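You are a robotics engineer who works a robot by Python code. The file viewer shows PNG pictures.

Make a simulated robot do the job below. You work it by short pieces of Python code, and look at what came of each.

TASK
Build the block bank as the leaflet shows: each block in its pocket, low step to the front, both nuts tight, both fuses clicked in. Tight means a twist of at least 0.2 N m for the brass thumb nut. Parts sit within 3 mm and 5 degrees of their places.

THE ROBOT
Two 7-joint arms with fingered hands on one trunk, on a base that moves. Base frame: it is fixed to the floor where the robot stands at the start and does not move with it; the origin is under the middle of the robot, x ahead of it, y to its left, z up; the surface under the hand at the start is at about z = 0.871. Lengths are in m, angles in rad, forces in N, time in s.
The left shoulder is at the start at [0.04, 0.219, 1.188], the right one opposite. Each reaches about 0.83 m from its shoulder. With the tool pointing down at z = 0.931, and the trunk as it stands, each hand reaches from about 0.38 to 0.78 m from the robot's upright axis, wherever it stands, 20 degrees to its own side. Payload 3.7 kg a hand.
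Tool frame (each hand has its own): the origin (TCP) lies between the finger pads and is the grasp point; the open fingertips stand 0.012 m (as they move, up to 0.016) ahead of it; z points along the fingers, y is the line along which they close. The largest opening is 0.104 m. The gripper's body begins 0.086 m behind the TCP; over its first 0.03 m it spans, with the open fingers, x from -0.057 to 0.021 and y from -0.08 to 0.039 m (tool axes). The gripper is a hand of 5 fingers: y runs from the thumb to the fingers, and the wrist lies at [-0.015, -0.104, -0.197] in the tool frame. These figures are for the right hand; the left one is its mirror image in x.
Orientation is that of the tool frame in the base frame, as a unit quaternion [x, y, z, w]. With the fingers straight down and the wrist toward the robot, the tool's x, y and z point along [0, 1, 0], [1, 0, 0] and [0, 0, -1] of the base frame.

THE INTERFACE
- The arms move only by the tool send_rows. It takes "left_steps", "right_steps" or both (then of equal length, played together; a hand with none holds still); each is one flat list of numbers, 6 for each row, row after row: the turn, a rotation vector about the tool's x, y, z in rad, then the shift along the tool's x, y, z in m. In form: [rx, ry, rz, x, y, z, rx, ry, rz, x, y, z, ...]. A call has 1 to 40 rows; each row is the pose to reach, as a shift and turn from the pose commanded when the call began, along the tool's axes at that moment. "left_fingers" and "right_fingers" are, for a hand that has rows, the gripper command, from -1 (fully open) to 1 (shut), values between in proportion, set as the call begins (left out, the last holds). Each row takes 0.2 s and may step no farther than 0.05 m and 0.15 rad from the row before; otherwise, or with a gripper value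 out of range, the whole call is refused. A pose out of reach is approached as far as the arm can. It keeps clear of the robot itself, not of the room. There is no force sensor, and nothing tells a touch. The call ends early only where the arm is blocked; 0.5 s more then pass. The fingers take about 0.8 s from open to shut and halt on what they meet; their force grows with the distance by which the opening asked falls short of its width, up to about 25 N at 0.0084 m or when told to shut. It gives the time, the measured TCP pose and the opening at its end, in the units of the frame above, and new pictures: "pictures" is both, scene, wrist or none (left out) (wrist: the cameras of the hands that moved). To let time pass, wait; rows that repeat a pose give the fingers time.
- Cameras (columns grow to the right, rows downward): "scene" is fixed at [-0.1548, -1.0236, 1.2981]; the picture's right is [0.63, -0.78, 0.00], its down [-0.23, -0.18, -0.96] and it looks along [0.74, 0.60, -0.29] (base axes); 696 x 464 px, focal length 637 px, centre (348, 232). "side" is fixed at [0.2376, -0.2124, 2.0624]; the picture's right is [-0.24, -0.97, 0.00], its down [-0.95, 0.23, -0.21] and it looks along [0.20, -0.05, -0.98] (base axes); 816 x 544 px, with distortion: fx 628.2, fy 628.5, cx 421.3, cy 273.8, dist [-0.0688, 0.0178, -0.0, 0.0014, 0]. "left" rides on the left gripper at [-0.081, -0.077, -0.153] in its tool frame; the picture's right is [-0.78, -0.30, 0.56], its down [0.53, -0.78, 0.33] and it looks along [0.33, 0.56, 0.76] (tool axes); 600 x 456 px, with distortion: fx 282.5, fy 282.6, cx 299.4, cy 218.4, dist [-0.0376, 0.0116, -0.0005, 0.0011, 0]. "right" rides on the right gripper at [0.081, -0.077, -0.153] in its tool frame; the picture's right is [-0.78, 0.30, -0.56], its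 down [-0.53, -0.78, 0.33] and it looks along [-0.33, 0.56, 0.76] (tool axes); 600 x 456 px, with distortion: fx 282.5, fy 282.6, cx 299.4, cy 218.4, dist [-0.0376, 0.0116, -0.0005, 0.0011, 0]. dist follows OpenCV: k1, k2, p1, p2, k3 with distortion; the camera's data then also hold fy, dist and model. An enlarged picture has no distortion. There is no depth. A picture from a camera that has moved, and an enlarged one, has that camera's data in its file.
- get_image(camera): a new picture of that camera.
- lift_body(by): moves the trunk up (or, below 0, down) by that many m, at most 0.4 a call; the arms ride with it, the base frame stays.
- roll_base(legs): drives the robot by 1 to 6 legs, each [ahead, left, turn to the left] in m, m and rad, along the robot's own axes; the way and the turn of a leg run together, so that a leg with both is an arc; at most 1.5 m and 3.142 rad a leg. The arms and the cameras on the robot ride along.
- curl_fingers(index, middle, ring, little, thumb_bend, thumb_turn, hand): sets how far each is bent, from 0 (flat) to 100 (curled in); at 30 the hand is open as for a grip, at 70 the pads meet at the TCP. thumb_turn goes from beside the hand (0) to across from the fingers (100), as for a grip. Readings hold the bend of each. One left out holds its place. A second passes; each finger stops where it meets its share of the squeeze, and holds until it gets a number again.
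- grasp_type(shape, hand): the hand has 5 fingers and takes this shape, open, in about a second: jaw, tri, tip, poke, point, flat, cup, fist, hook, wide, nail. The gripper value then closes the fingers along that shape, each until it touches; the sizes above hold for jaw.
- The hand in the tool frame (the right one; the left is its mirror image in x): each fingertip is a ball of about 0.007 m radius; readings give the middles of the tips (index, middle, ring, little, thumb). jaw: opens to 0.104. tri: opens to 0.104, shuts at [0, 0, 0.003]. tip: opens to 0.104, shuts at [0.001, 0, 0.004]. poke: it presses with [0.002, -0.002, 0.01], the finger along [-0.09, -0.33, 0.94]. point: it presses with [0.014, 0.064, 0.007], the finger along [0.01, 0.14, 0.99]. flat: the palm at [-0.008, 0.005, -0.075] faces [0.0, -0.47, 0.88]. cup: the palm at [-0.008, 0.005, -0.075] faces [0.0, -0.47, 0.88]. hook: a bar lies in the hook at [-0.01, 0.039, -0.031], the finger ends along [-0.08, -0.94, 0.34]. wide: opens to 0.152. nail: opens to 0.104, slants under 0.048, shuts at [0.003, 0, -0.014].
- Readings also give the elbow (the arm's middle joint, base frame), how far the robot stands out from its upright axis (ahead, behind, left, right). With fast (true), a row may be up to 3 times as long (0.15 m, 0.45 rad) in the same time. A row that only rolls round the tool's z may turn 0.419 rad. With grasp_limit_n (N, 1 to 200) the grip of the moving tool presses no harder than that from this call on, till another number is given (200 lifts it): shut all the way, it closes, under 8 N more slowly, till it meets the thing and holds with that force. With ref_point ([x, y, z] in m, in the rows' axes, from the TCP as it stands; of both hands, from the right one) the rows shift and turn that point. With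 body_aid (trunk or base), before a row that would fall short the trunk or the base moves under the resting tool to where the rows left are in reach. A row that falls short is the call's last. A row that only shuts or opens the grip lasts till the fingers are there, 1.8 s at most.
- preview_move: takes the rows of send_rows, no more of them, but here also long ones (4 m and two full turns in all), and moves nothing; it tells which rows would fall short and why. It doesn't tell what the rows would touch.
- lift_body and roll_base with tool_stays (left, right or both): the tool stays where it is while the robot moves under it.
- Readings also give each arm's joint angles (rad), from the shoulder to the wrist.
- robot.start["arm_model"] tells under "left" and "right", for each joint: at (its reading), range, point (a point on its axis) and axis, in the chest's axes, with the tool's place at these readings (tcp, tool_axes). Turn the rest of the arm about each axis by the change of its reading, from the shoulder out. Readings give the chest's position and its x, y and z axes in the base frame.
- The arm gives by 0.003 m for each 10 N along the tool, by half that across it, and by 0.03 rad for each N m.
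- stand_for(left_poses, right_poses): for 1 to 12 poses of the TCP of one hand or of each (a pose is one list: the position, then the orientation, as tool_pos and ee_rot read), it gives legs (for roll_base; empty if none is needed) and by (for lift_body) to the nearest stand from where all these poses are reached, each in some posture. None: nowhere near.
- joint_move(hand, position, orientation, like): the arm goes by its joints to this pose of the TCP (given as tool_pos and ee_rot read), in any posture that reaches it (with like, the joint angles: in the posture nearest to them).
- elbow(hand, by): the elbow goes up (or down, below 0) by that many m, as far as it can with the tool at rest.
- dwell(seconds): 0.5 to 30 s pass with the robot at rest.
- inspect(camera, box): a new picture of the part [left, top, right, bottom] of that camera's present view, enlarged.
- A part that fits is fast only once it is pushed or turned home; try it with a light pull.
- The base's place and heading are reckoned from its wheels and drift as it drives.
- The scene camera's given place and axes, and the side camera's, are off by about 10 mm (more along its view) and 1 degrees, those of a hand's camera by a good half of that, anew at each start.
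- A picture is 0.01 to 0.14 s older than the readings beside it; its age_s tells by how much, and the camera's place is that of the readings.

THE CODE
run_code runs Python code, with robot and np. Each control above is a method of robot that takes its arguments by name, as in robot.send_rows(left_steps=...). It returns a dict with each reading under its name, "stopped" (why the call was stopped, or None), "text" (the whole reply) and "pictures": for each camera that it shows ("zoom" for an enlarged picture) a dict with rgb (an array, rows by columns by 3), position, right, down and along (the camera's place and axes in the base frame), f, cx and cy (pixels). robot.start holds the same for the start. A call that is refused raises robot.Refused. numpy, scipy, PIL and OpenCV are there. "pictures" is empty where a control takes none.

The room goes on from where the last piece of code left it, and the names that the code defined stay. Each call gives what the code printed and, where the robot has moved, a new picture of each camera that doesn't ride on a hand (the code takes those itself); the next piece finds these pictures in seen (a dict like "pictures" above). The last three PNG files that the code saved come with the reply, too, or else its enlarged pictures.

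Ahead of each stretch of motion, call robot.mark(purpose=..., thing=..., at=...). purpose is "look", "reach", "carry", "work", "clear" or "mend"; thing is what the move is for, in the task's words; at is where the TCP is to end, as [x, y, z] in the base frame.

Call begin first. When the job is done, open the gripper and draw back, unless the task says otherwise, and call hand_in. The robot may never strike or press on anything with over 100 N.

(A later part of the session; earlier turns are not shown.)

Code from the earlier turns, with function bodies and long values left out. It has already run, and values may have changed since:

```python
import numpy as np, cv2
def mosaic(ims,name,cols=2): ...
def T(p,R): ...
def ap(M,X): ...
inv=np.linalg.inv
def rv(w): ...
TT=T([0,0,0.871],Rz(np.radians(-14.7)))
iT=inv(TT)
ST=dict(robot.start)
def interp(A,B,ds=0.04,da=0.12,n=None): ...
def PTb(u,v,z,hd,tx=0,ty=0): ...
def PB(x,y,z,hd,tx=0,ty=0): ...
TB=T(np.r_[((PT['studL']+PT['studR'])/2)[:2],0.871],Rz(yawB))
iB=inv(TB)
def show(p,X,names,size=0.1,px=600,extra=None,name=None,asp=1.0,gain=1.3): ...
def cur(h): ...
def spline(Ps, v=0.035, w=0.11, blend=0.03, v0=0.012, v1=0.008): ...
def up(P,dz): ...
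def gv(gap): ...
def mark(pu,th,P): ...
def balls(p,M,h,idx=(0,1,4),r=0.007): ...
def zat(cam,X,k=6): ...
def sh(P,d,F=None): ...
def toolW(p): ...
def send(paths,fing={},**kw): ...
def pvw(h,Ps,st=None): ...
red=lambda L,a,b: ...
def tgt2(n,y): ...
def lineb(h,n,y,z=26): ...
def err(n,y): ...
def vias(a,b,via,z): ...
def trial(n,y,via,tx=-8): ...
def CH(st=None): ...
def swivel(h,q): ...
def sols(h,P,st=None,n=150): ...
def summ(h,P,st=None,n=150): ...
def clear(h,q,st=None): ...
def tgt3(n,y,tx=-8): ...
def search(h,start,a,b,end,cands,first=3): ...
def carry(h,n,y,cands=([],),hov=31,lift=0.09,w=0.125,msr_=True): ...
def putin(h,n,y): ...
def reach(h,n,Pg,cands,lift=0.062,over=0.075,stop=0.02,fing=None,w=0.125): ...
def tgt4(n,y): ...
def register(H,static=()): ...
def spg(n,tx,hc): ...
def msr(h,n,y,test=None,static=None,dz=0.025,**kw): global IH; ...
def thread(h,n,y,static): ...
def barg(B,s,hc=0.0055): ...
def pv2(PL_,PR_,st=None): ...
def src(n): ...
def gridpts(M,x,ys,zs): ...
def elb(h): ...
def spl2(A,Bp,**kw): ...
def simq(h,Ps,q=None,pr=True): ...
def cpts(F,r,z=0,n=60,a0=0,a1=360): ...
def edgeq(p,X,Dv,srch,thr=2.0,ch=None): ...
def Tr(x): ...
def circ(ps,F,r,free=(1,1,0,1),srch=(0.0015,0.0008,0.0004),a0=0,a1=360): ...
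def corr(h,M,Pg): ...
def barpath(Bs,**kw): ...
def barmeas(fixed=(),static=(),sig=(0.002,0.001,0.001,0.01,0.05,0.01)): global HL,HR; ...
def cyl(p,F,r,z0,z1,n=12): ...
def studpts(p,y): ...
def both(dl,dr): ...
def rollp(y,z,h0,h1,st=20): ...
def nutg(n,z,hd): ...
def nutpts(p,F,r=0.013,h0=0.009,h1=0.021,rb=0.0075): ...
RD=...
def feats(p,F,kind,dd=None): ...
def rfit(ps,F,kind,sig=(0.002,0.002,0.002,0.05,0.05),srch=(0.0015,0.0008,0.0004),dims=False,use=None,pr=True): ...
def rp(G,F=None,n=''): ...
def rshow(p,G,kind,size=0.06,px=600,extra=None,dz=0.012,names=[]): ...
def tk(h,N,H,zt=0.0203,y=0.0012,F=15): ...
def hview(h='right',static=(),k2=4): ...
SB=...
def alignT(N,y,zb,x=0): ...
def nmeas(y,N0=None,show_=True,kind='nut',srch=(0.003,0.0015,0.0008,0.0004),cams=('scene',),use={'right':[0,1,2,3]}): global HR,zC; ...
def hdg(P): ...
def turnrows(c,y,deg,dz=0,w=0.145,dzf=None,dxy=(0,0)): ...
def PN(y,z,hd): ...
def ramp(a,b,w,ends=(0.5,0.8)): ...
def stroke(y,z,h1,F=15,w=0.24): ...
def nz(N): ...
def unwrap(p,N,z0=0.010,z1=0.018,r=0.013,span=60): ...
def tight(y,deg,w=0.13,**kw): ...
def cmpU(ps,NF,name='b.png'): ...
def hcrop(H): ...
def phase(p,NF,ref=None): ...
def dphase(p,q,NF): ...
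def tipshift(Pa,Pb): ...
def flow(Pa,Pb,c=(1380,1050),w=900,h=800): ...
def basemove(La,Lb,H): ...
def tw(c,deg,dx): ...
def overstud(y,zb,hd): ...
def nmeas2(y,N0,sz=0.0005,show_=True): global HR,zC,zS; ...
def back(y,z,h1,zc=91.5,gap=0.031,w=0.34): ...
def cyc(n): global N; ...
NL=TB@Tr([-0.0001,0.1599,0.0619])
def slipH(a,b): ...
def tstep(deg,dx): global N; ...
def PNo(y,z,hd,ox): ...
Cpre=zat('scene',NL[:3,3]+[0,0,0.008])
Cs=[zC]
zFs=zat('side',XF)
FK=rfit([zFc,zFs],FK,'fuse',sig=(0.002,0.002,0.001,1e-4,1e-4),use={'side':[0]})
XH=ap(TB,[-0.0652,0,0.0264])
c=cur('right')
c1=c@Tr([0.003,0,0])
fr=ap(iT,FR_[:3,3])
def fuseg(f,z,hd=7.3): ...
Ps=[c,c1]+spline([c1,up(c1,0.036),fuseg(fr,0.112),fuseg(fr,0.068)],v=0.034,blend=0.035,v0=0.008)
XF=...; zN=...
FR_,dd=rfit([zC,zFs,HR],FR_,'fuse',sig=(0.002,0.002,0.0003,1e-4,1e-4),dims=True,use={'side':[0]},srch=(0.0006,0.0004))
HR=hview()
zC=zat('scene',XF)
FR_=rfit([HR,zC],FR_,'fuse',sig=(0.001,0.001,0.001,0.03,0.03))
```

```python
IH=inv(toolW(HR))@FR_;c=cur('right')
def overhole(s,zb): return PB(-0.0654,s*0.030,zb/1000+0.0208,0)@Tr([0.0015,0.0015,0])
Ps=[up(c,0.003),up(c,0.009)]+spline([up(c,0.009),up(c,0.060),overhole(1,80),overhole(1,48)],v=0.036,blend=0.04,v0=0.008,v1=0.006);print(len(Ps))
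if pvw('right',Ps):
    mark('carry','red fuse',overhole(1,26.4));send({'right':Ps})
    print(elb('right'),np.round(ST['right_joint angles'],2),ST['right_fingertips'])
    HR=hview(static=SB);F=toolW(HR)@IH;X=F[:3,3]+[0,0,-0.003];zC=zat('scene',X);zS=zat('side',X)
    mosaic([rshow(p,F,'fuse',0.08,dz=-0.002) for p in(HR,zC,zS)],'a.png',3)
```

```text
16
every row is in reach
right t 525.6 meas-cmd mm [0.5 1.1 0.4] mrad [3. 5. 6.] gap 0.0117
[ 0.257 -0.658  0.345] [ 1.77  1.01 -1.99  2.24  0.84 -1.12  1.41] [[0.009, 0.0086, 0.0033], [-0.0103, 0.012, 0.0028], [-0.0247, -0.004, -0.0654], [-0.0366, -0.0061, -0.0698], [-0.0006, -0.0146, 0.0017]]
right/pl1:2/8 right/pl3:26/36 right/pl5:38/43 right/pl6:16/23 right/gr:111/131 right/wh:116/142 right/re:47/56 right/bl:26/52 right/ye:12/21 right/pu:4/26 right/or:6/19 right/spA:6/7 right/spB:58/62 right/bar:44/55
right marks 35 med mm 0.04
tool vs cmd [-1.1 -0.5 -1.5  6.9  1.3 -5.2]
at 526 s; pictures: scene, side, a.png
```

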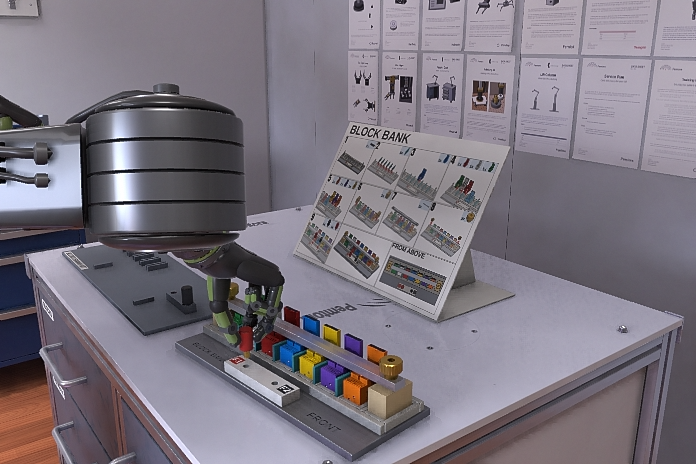

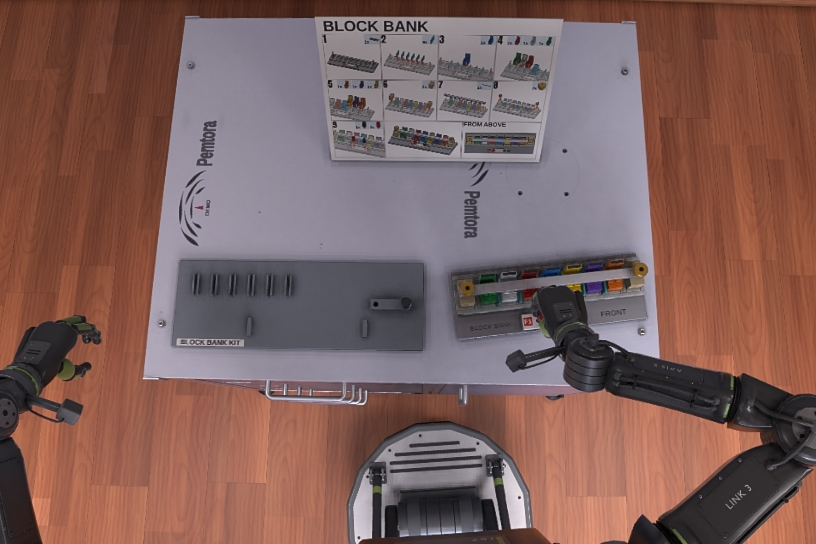

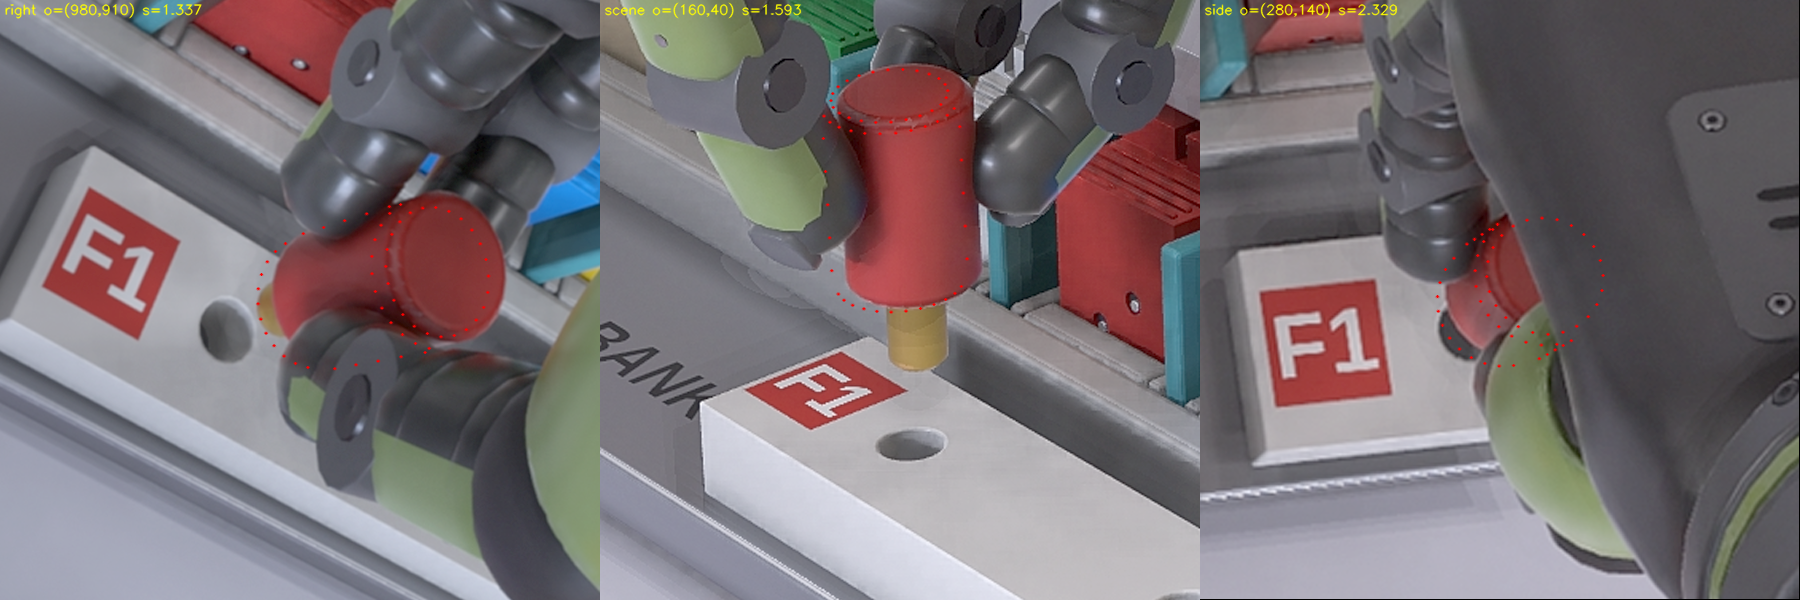

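```python
F=rfit([HR,zC],sh(F,(1.5,-0.5,0.5)),'fuse',srch=(0.002,0.001,0.0005));rp(F);rp(F,toolW(HR))
RD['fusep']=dict(F=RD['fuse']['F']+[('s',0.004,-0.0095,-0.004),('b',0.0037,-0.012)])
F,dd=rfit([HR,zC],F,'fusep',sig=(0.001,0.001,0.0005,0.02,0.02),srch=(0.0012,0.0006,0.0004),dims=True,use={'right':[0,1,2,3]});rp(F)
for i in(4,5):
    f=list(RD['fusep']['F'][i]);f[1]+=dd[2*i]
    if f[0]!='s': f[2]+=dd[2*i+1]
    RD['fusep']['F'][i]=tuple(f)
print(RD['fusep']['F'][4:])
F=rfit([HR,zC],F,'fusep',sig=(0.001,0.001,0.0005,0.02,0.02),srch=(0.0006,0.0004),use={'right':[0,1,2,3]});rp(F)
H1F,r1=circ([HR,zC],TB@Tr([-0.0654,0.030,0.0264]),0.0044,free=(1,1,1,1),srch=(0.001,0.0006,0.0004));print('hole',np.round(ap(iB,H1F[:3,3])*1000,2),'pin tip',np.round(ap(iB@F,[0,0,-0.012])*1000,2))
mosaic([rshow(p,F,'fusep',0.07,dz=-0.002,extra=cpts(H1F,r1,n=20)[0]) for p in(HR,zC,zS)],'a.png',3)
```

```text
right 16/48 6/20 17/24 19/24 | scene 39/48 8/20 24/24 15/24
 [-63.88  29.04  50.14] tilt deg x,y [-1.24 -0.25]
 [-1.38  0.61 20.16] tilt deg x,y [0.17 1.64]
right 34/48 4/20 17/24 21/24 0/20 0/24 | scene 33/48 11/20 24/24 16/24 20/20 24/24
[ 0.37 -0.1  -0.05 -0.    0.01 -0.04  0.27 -0.13 -0.11  0.   -0.38  0.31]
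 [-64.    29.02  50.17] tilt deg x,y [-0.48 -0.66]
[('s', np.float64(0.0038883483900209177), -0.0095, -0.004), ('b', np.float64(0.003323519820654928), np.float64(-0.01169397069109786))]
right 16/48 5/20 17/24 20/24 0/20 0/24 | scene 40/48 8/20 24/24 16/24 20/20 24/24
 [-64.02  29.06  50.15] tilt deg x,y [-1.   -0.32]
circ [ 0.08 -0.01 -0.53  0.01] r 4.41 in 115 120
hole [-65.32  29.99  25.87] pin tip [-63.81  29.12  38.15]
at 526 s; pictures: a.png
```

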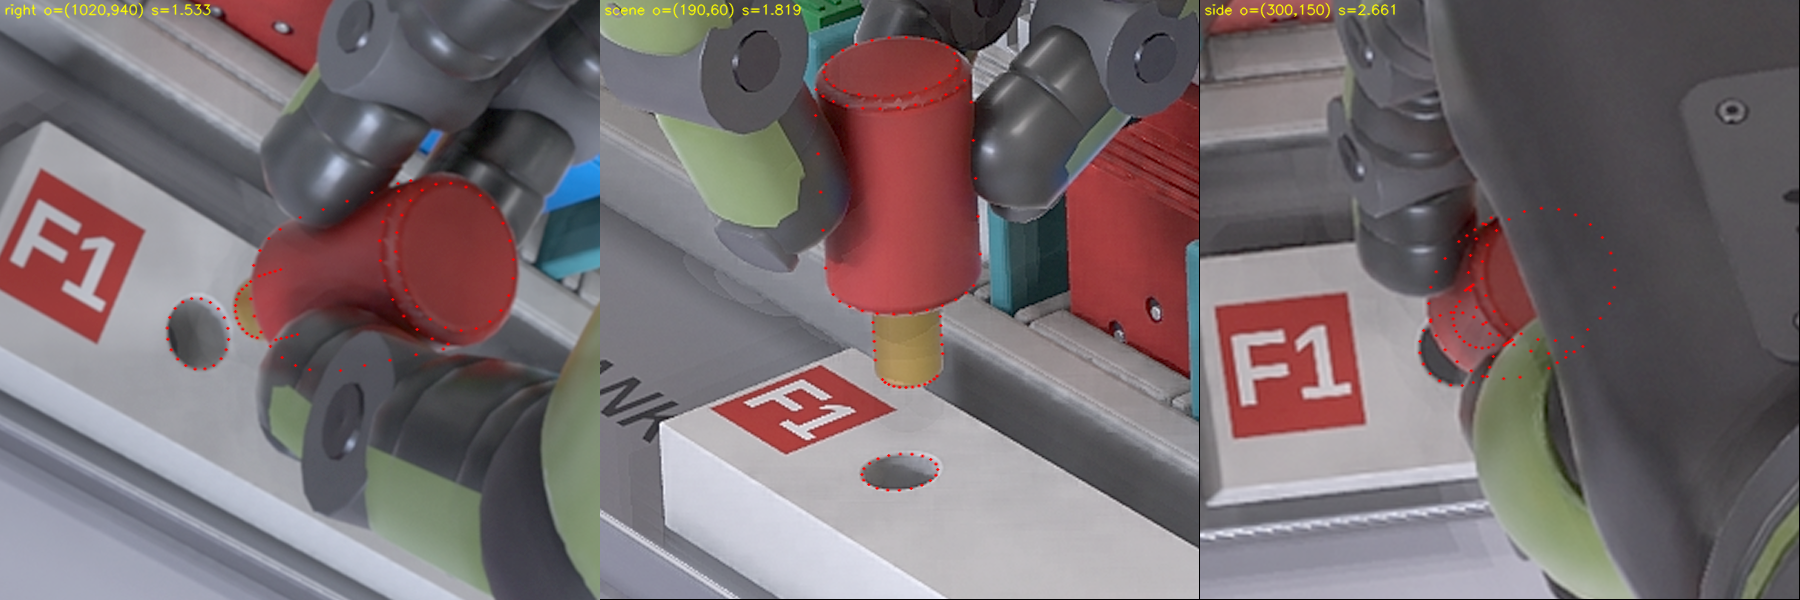

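```python
def alignF(F,Hh,ztip):
    z=F[:3,2];Rr=rv(np.cross(z,[0,0,1])*0.7);tip=ap(F,[0,0,-0.012]);p=Hh[:3,3]+[0,0,ztip/1000];return T(p-Rr@tip,Rr)
def fmeas(F0,Hh,kind='fusep',show_=True,sig=(0.001,0.001,0.002,0.02,0.02)):
    global HR,zC
    HR=hview(static=SB);X=F0[:3,3]+[0,0,0.005];zC=zat('scene',X)
    F=rfit([HR,zC],F0,kind,sig=sig,srch=(0.002,0.001,0.0005),use={'right':[0,1,2,3]});rp(F,TB,'board');rp(F,toolW(HR),'tool')
    print('tip - hole',np.round(TB[:3,:3].T@(ap(F,[0,0,-0.012])-Hh[:3,3])*1000,2),'body over block',round((F[2,3]-Hh[2,3])*1000,2))
    if show_: mosaic([rshow(p,F,kind,0.06,dz=0.006,extra=cpts(Hh,r1,n=20)[0]) for p in(HR,zC)],'a.png',3)
    return F
c=cur('right');D=alignF(F,H1F,1.8);A=D@c
send({'right':[sh(interp(c,A,n=2)[0],(-0.5,0.3,0)),up(A,0.0015),A]})
F=fmeas(D@F,H1F)
```

```text
right t 526.6 meas-cmd mm [ 0.3 -1.4 -0.6] mrad [-2.  2.  3.] gap 0.0114
right/pl1:3/5 right/pl3:13/17 right/pl5:37/43 right/pl6:19/25 right/gr:107/131 right/wh:119/141 right/re:44/47 right/bl:41/60 right/ye:2/8 right/pu:3/17 right/or:1/7 right/spA:0/2 right/spB:57/66 right/bar:43/53
right marks 32 med mm 0.04
tool vs cmd [-1.4 -0.  -1.2  2.  -2.7 -4.5]
right 15/48 7/20 13/24 12/24 0/20 0/24 | scene 32/48 7/20 20/24 14/24 20/20 24/24
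board [-65.12  28.84  39.43] tilt deg x,y [0.41 1.31]
tool [-2.14  0.19 20.14] tilt deg x,y [-0.93  0.4 ]
tip - hole [ 0.12 -1.43  1.57] body over block 13.56
at 527 s; pictures: scene, side, a.png
```

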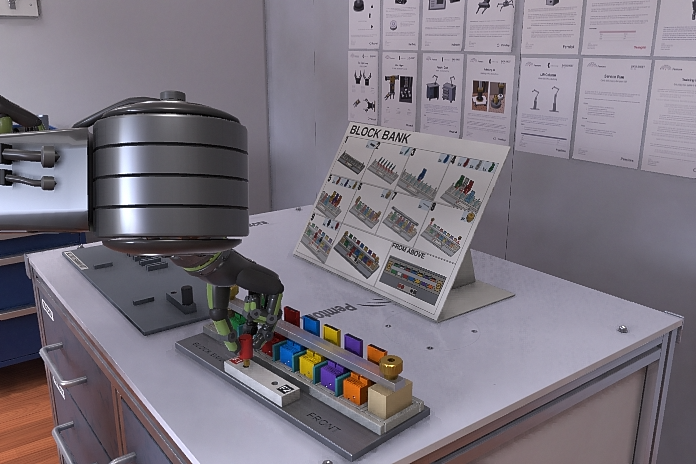

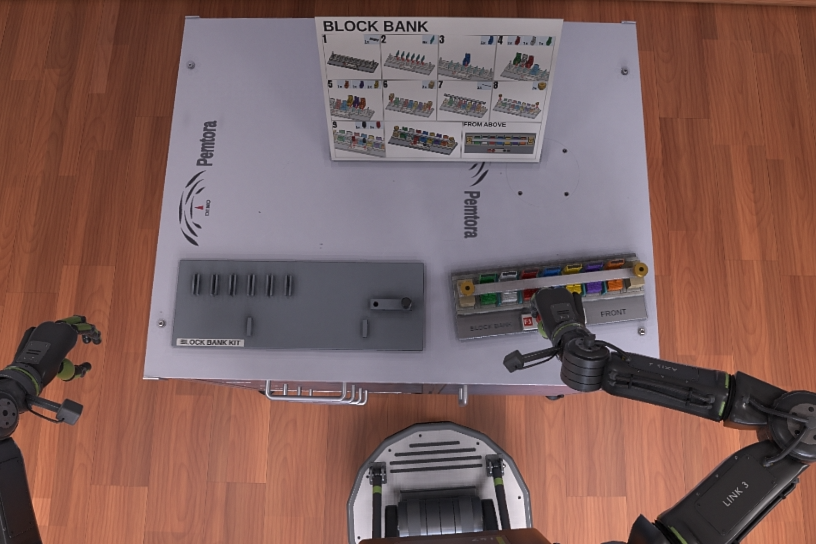

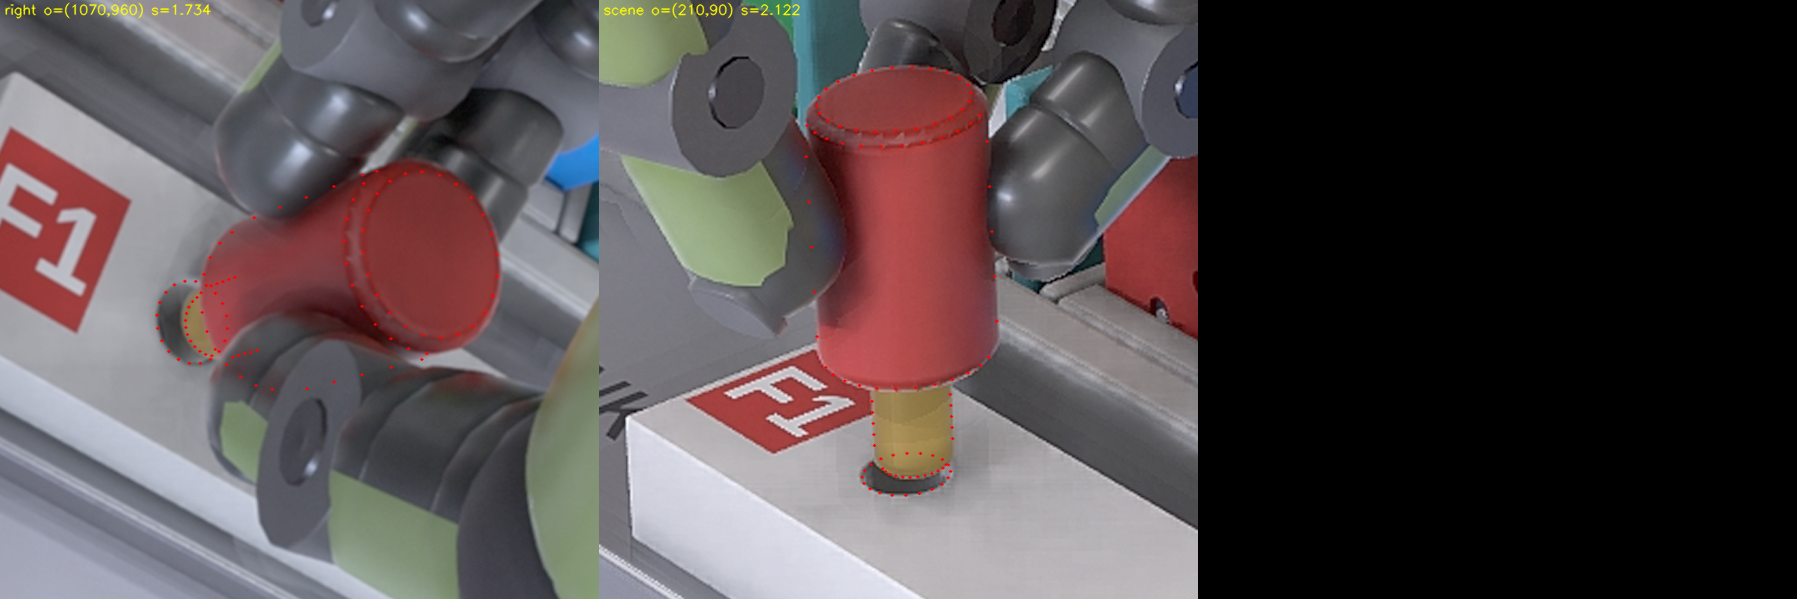

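```python
c=cur('right');A=sh(c,(-0.1,1.5,-0.4))
send({'right':[A,up(A,-0.0015),up(A,-0.004),up(A,-0.007)]})
F=fmeas(sh(F,(-0.1,1.4,-7.4)),H1F,'fuse')
```

```text
right t 527.9 meas-cmd mm [ 0.  -1.6  1. ] mrad [-1. -2.  5.] gap 0.0118
right/pl1:1/6 right/pl2:0/2 right/pl3:3/9 right/pl5:33/40 right/pl6:24/31 right/gr:110/131 right/wh:118/140 right/re:39/42 right/bl:38/57 right/ye:0/2 right/pu:3/10 right/or:3/6 right/spB:57/68 right/bar:45/54
right marks 31 med mm 0.04
tool vs cmd [-1.7 -0.1 -2.9 -1.3 -2.1 -5.8]
right 16/48 7/20 18/24 14/24 | scene 32/48 7/20 24/24 11/24
board [-65.12  30.24  34.18] tilt deg x,y [0.02 1.08]
tool [-1.96  0.29 19.65] tilt deg x,y [-0.74  0.6 ]
tip - hole [ 0.2   0.02 -3.68] body over block 8.32
at 528 s; pictures: scene, side, a.png
```

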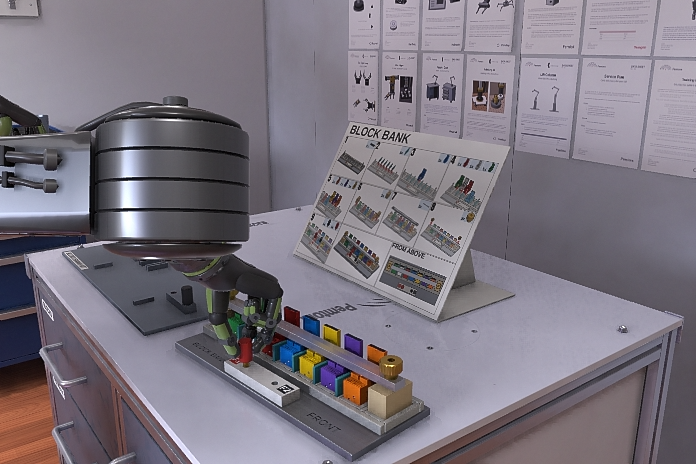

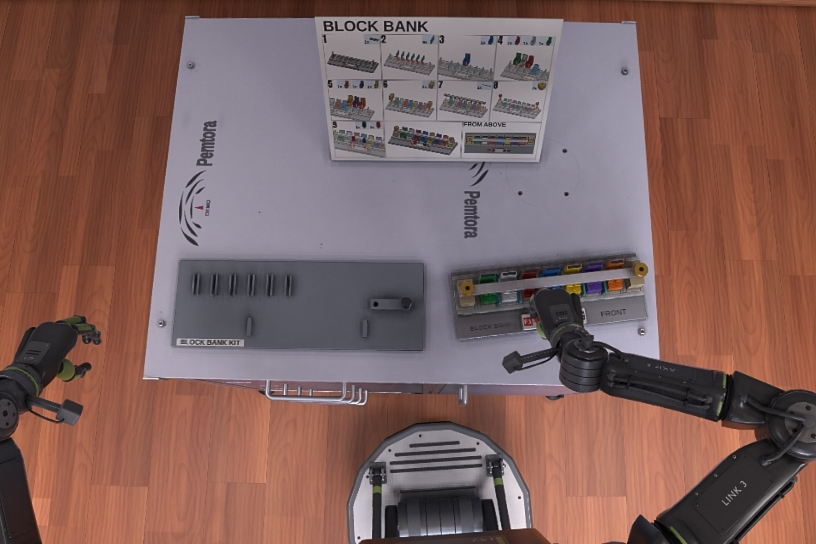

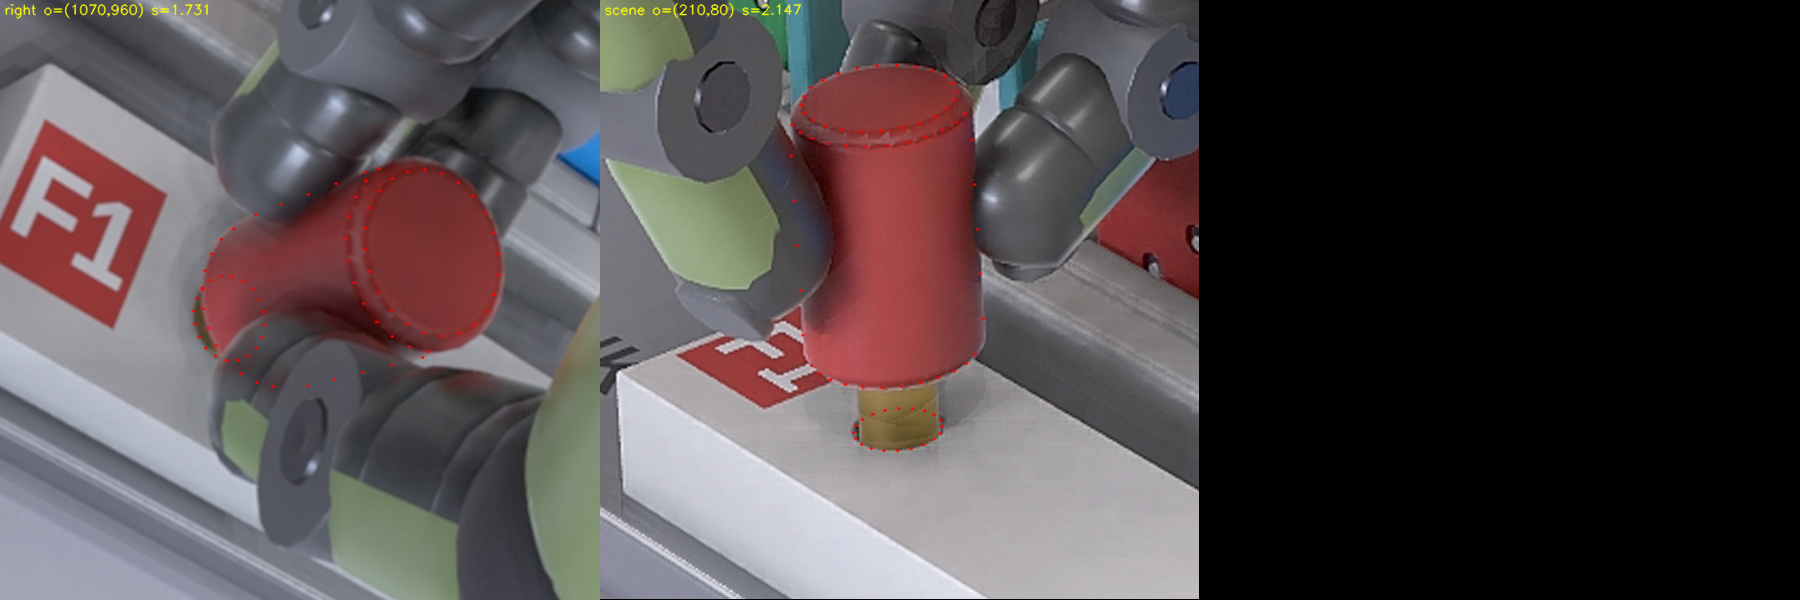

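```python
c=cur('right');mark('work','red fuse',up(c,-0.011))
send({'right':[up(c,-d/1000) for d in(1.5,4,6.5,9,11)]},{'right':1},grasp_limit_n=21)
F=fmeas(sh(F,(0,0,-7.5)),H1F,'fuse',sig=(0.001,0.001,0.004,0.02,0.02))
```

```text
right t 529.3 meas-cmd mm [ 0.  -0.7  5.5] mrad [-3. -4.  6.] gap 0.0093
right/pl1:0/3 right/pl2:0/1 right/pl3:2/3 right/pl5:35/41 right/pl6:28/35 right/gr:105/129 right/wh:112/135 right/re:42/44 right/bl:37/62 right/ye:2/7 right/pu:1/3 right/spB:60/65 right/bar:35/47
right marks 28 med mm 0.03
tool vs cmd [-1.2  0.2 -5.8 -4.8 -1.7 -5.2]
right 18/48 9/20 18/24 11/24 | scene 37/48 5/20 24/24 18/24
board [-64.74  29.94  26.47] tilt deg x,y [1.58 0.33]
tool [-2.75  0.28 19.27] tilt deg x,y [-0.01 -1.16]
tip - hole [  0.25  -0.12 -11.39] body over block 0.6
at 529 s; pictures: scene, side, a.png
```

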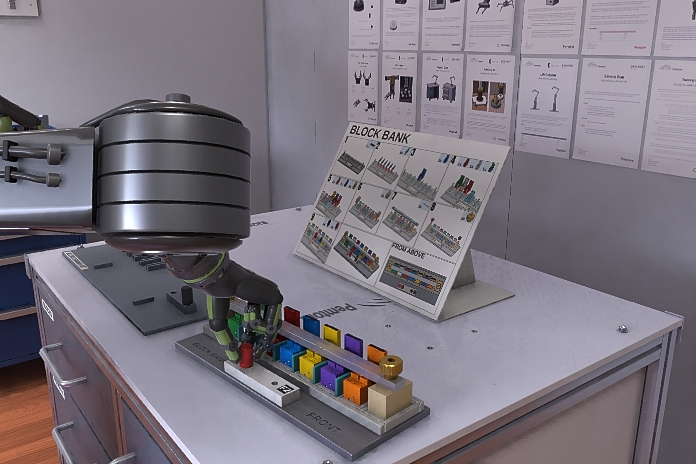

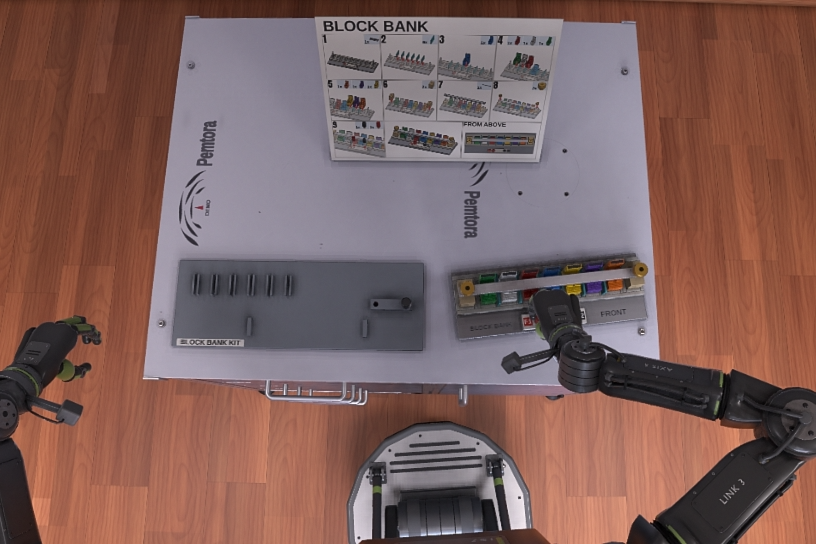

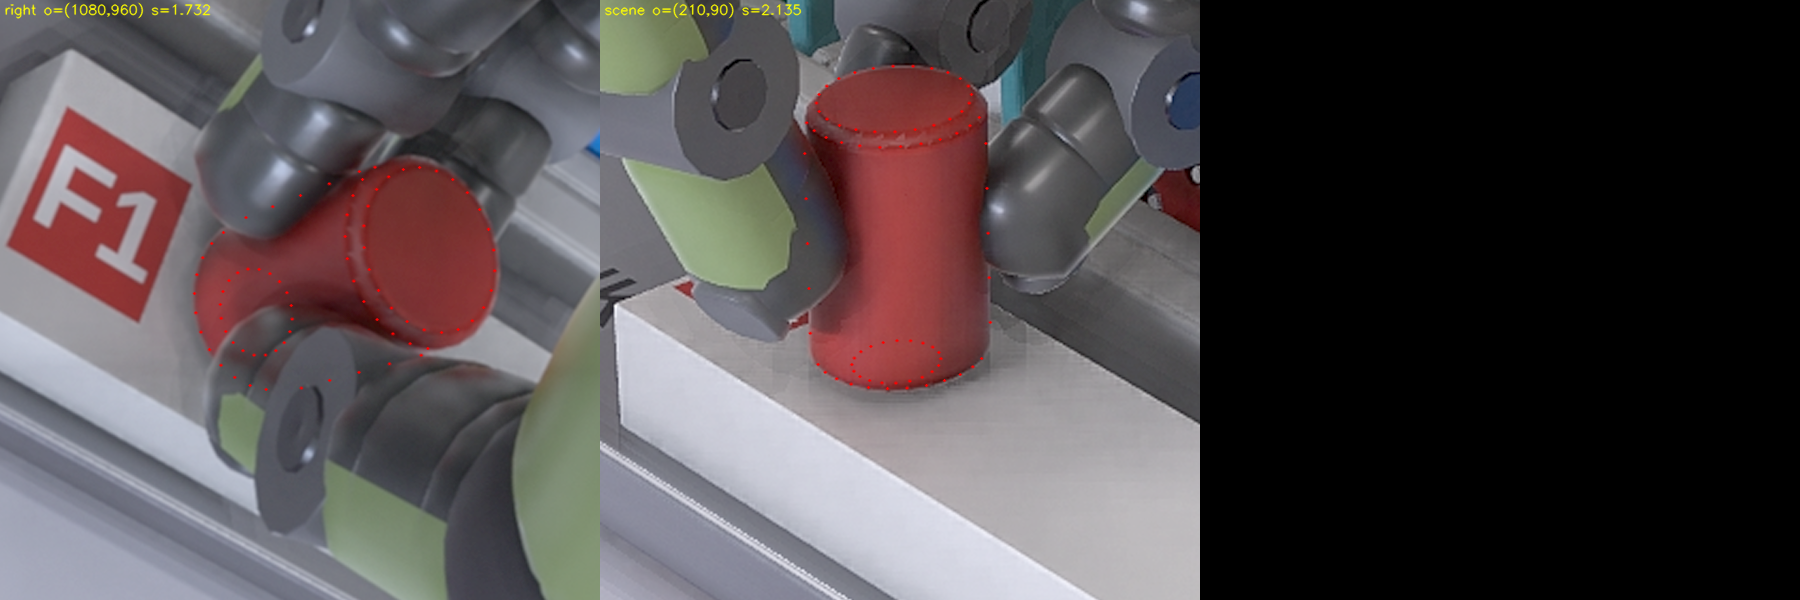

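```python
c=cur('right');mark('work','red fuse',up(c,-0.0035))
send({'right':[up(c,-0.0018),up(c,-0.0035)]})
F=fmeas(F,H1F,'fuse');CF1=zC
```

```text
right t 530.0 meas-cmd mm [ 0.1 -2.   7.7] mrad [-3. -9.  3.] gap 0.0098
right/pl1:2/2 right/pl2:0/2 right/pl3:4/4 right/pl5:38/44 right/pl6:25/33 right/gr:105/129 right/wh:113/137 right/re:43/46 right/bl:46/70 right/ye:0/8 right/pu:1/3 right/spB:62/65 right/bar:33/49
right marks 28 med mm 0.03
tool vs cmd [-1.6  0.1 -8.6 -8.9 -2.4 -2.8]
right 21/48 4/20 17/24 15/24 | scene 27/48 9/20 24/24 9/24
board [-64.95  30.14  26.28] tilt deg x,y [0.72 0.2 ]
tool [-2.18  0.04 18.74] tilt deg x,y [ 0.16 -0.53]
tip - hole [  0.22   0.11 -11.58] body over block 0.42
at 530 s; pictures: scene, side, a.png
```

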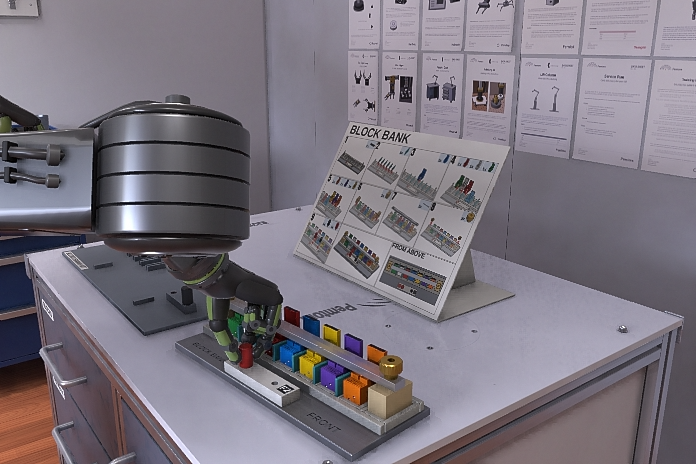

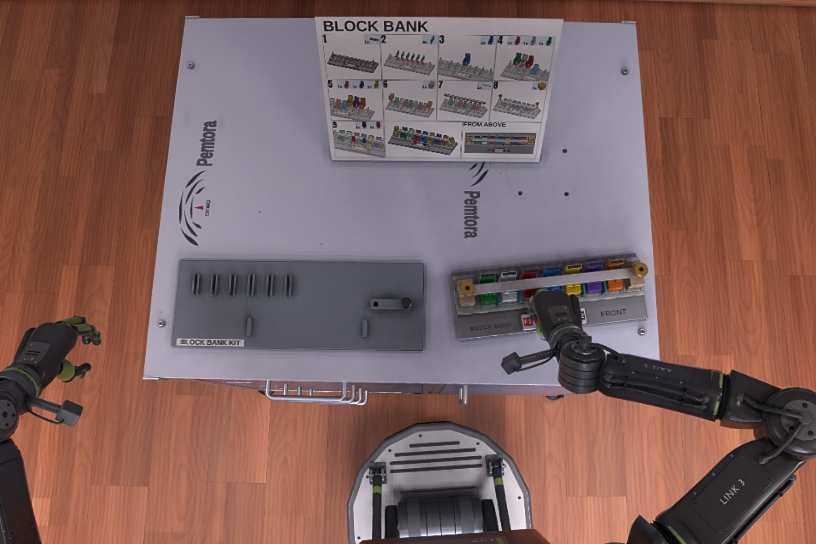

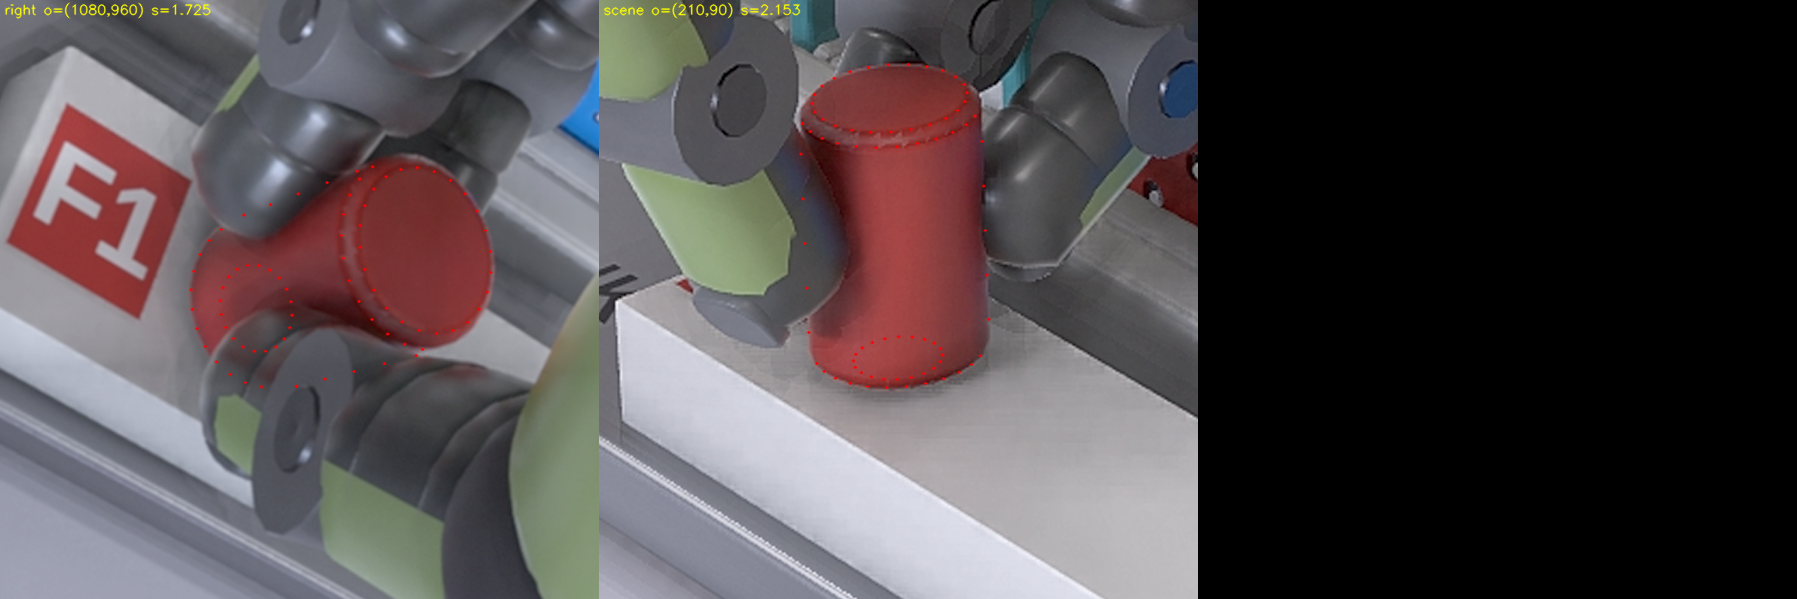

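```python
c=cur('right');mark('work','red fuse',up(c,0.0108))
send({'right':[up(c,d/1000) for d in(3,6.5,9,10.8)]})
F=fmeas(F,H1F,'fuse')
```

```text
right t 531.3 meas-cmd mm [-1.2 -1.7 -2.1] mrad [-2.  2.  6.] gap 0.0093
right/pl1:1/3 right/pl2:2/7 right/pl3:3/4 right/pl5:35/42 right/pl6:26/34 right/gr:104/129 right/wh:114/139 right/re:45/47 right/bl:41/65 right/ye:1/6 right/pu:0/2 right/spB:61/65 right/bar:35/50
right marks 28 med mm 0.04
tool vs cmd [-1.8 -0.5  0.9  2.6 -2.2 -4.5]
right 14/48 5/20 16/24 12/24 | scene 34/48 9/20 24/24 17/24
board [-65.05  29.97  26.29] tilt deg x,y [ 0.15 -0.11]
tool [-2.05  0.89 20.08] tilt deg x,y [0.46 0.7 ]
tip - hole [  0.24  -0.   -11.58] body over block 0.42
at 531 s; pictures: scene, side, a.png
```

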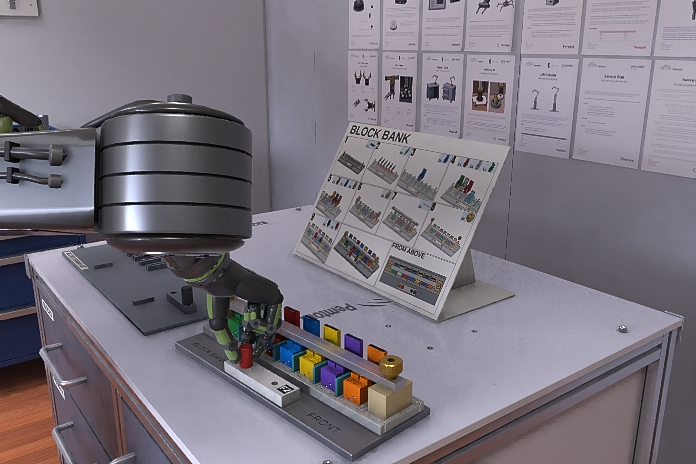

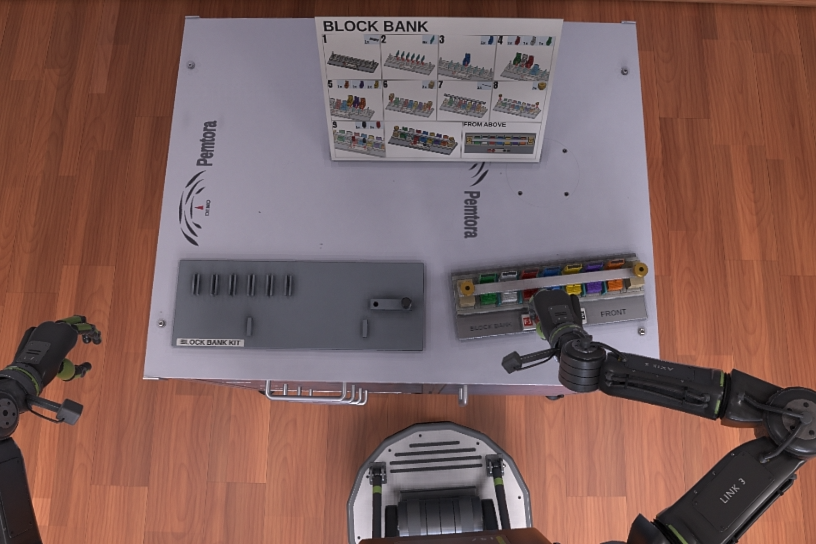

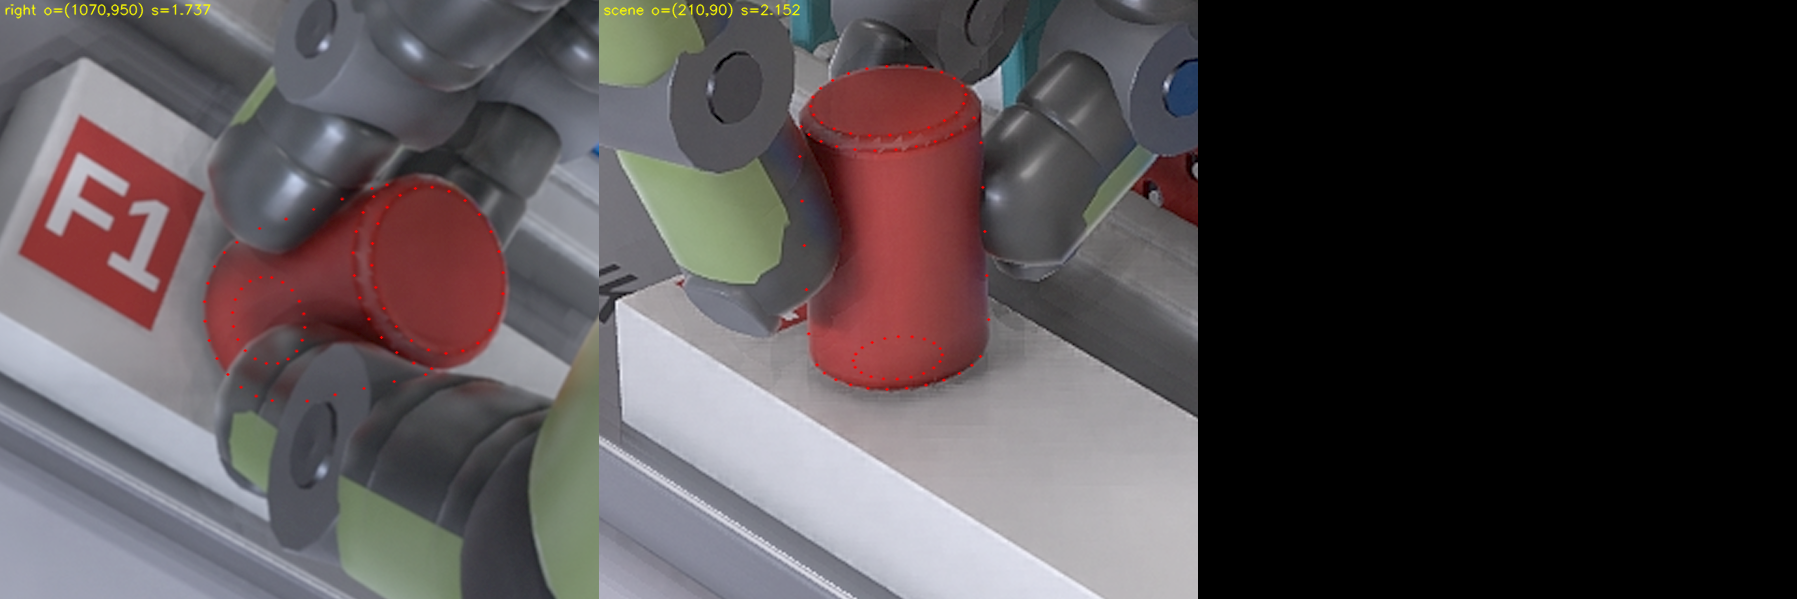

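```python
FRed=F.copy();c=cur('right');fk_=ap(iT,FK[:3,3])
Ps=[c]+spline([c,up(c,0.058),fuseg(fk_,0.112),fuseg(fk_,0.067)],v=0.036,blend=0.035,v0=0.008);print(len(Ps))
for P in Ps: print(np.round(ap(iB,P[:3,3])*1000),end=' ')
if pvw('right',Ps):
    mark('reach','black fuse',fuseg(fk_,0.043));send({'right':Ps},{'right':gv(0.029)})
    HR=hview();XF=FK[:3,3]+[0,0,0.02];zC=zat('scene',XF)
    FK=rfit([HR,zC,zFs],FK,'fuse',sig=(0.002,0.002,0.0003,1e-4,1e-4),use={'side':[0]});rp(FK,TT);rp(FK,toolW(HR))
    zR=zat('scene',FRed[:3,3]+[0,0,0.01]);FRed=rfit([zR],FRed,'fuse',sig=(0.0003,0.0003,0.002,0.01,0.01));rp(FRed)
    mosaic([rshow(p,FK,'fuse',0.07,extra=balls(p,toolW(HR),'right'),dz=0.025) for p in(HR,zC)]+[show(zR,FRed[:3,3]+[0,0,0.01],[],0.06)],'a.png',3)
```

```text
14
[-65.  34.  47.] [-65.  34.  59.] [-65.  34.  77.] [-64.  39. 102.] [-56.  71. 106.] [-48. 104. 107.] [-40. 138. 108.] [-32. 172. 109.] [-24. 205. 110.] [-16. 237. 111.] [-10. 263. 111.] [ -7. 273.  94.] [ -7. 273.  77.] [ -7. 273.  67.] every row is in reach
right t 535.2 meas-cmd mm [-1.4 -1.8 -0.3] mrad [3. 5. 6.] gap 0.0319

right marks 52 med mm 0.07
tool vs cmd [-1.1 -1.1 -1.3  6.2  1.9 -4.6]
right 13/48 15/20 15/24 7/24 | scene 20/48 10/20 18/24 6/24 | side 12/48 0/20 0/24 0/24
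 [ 477.93 -111.63   22.12] tilt deg x,y [-0.  0.]
 [ 0.81  1.55 46.18] tilt deg x,y [-0.11  0.36]
scene 35/48 20/20 24/24 16/24
 [-65.09  29.97  26.44] tilt deg x,y [0.67 0.41]
at 535 s; pictures: scene, side, a.png
```

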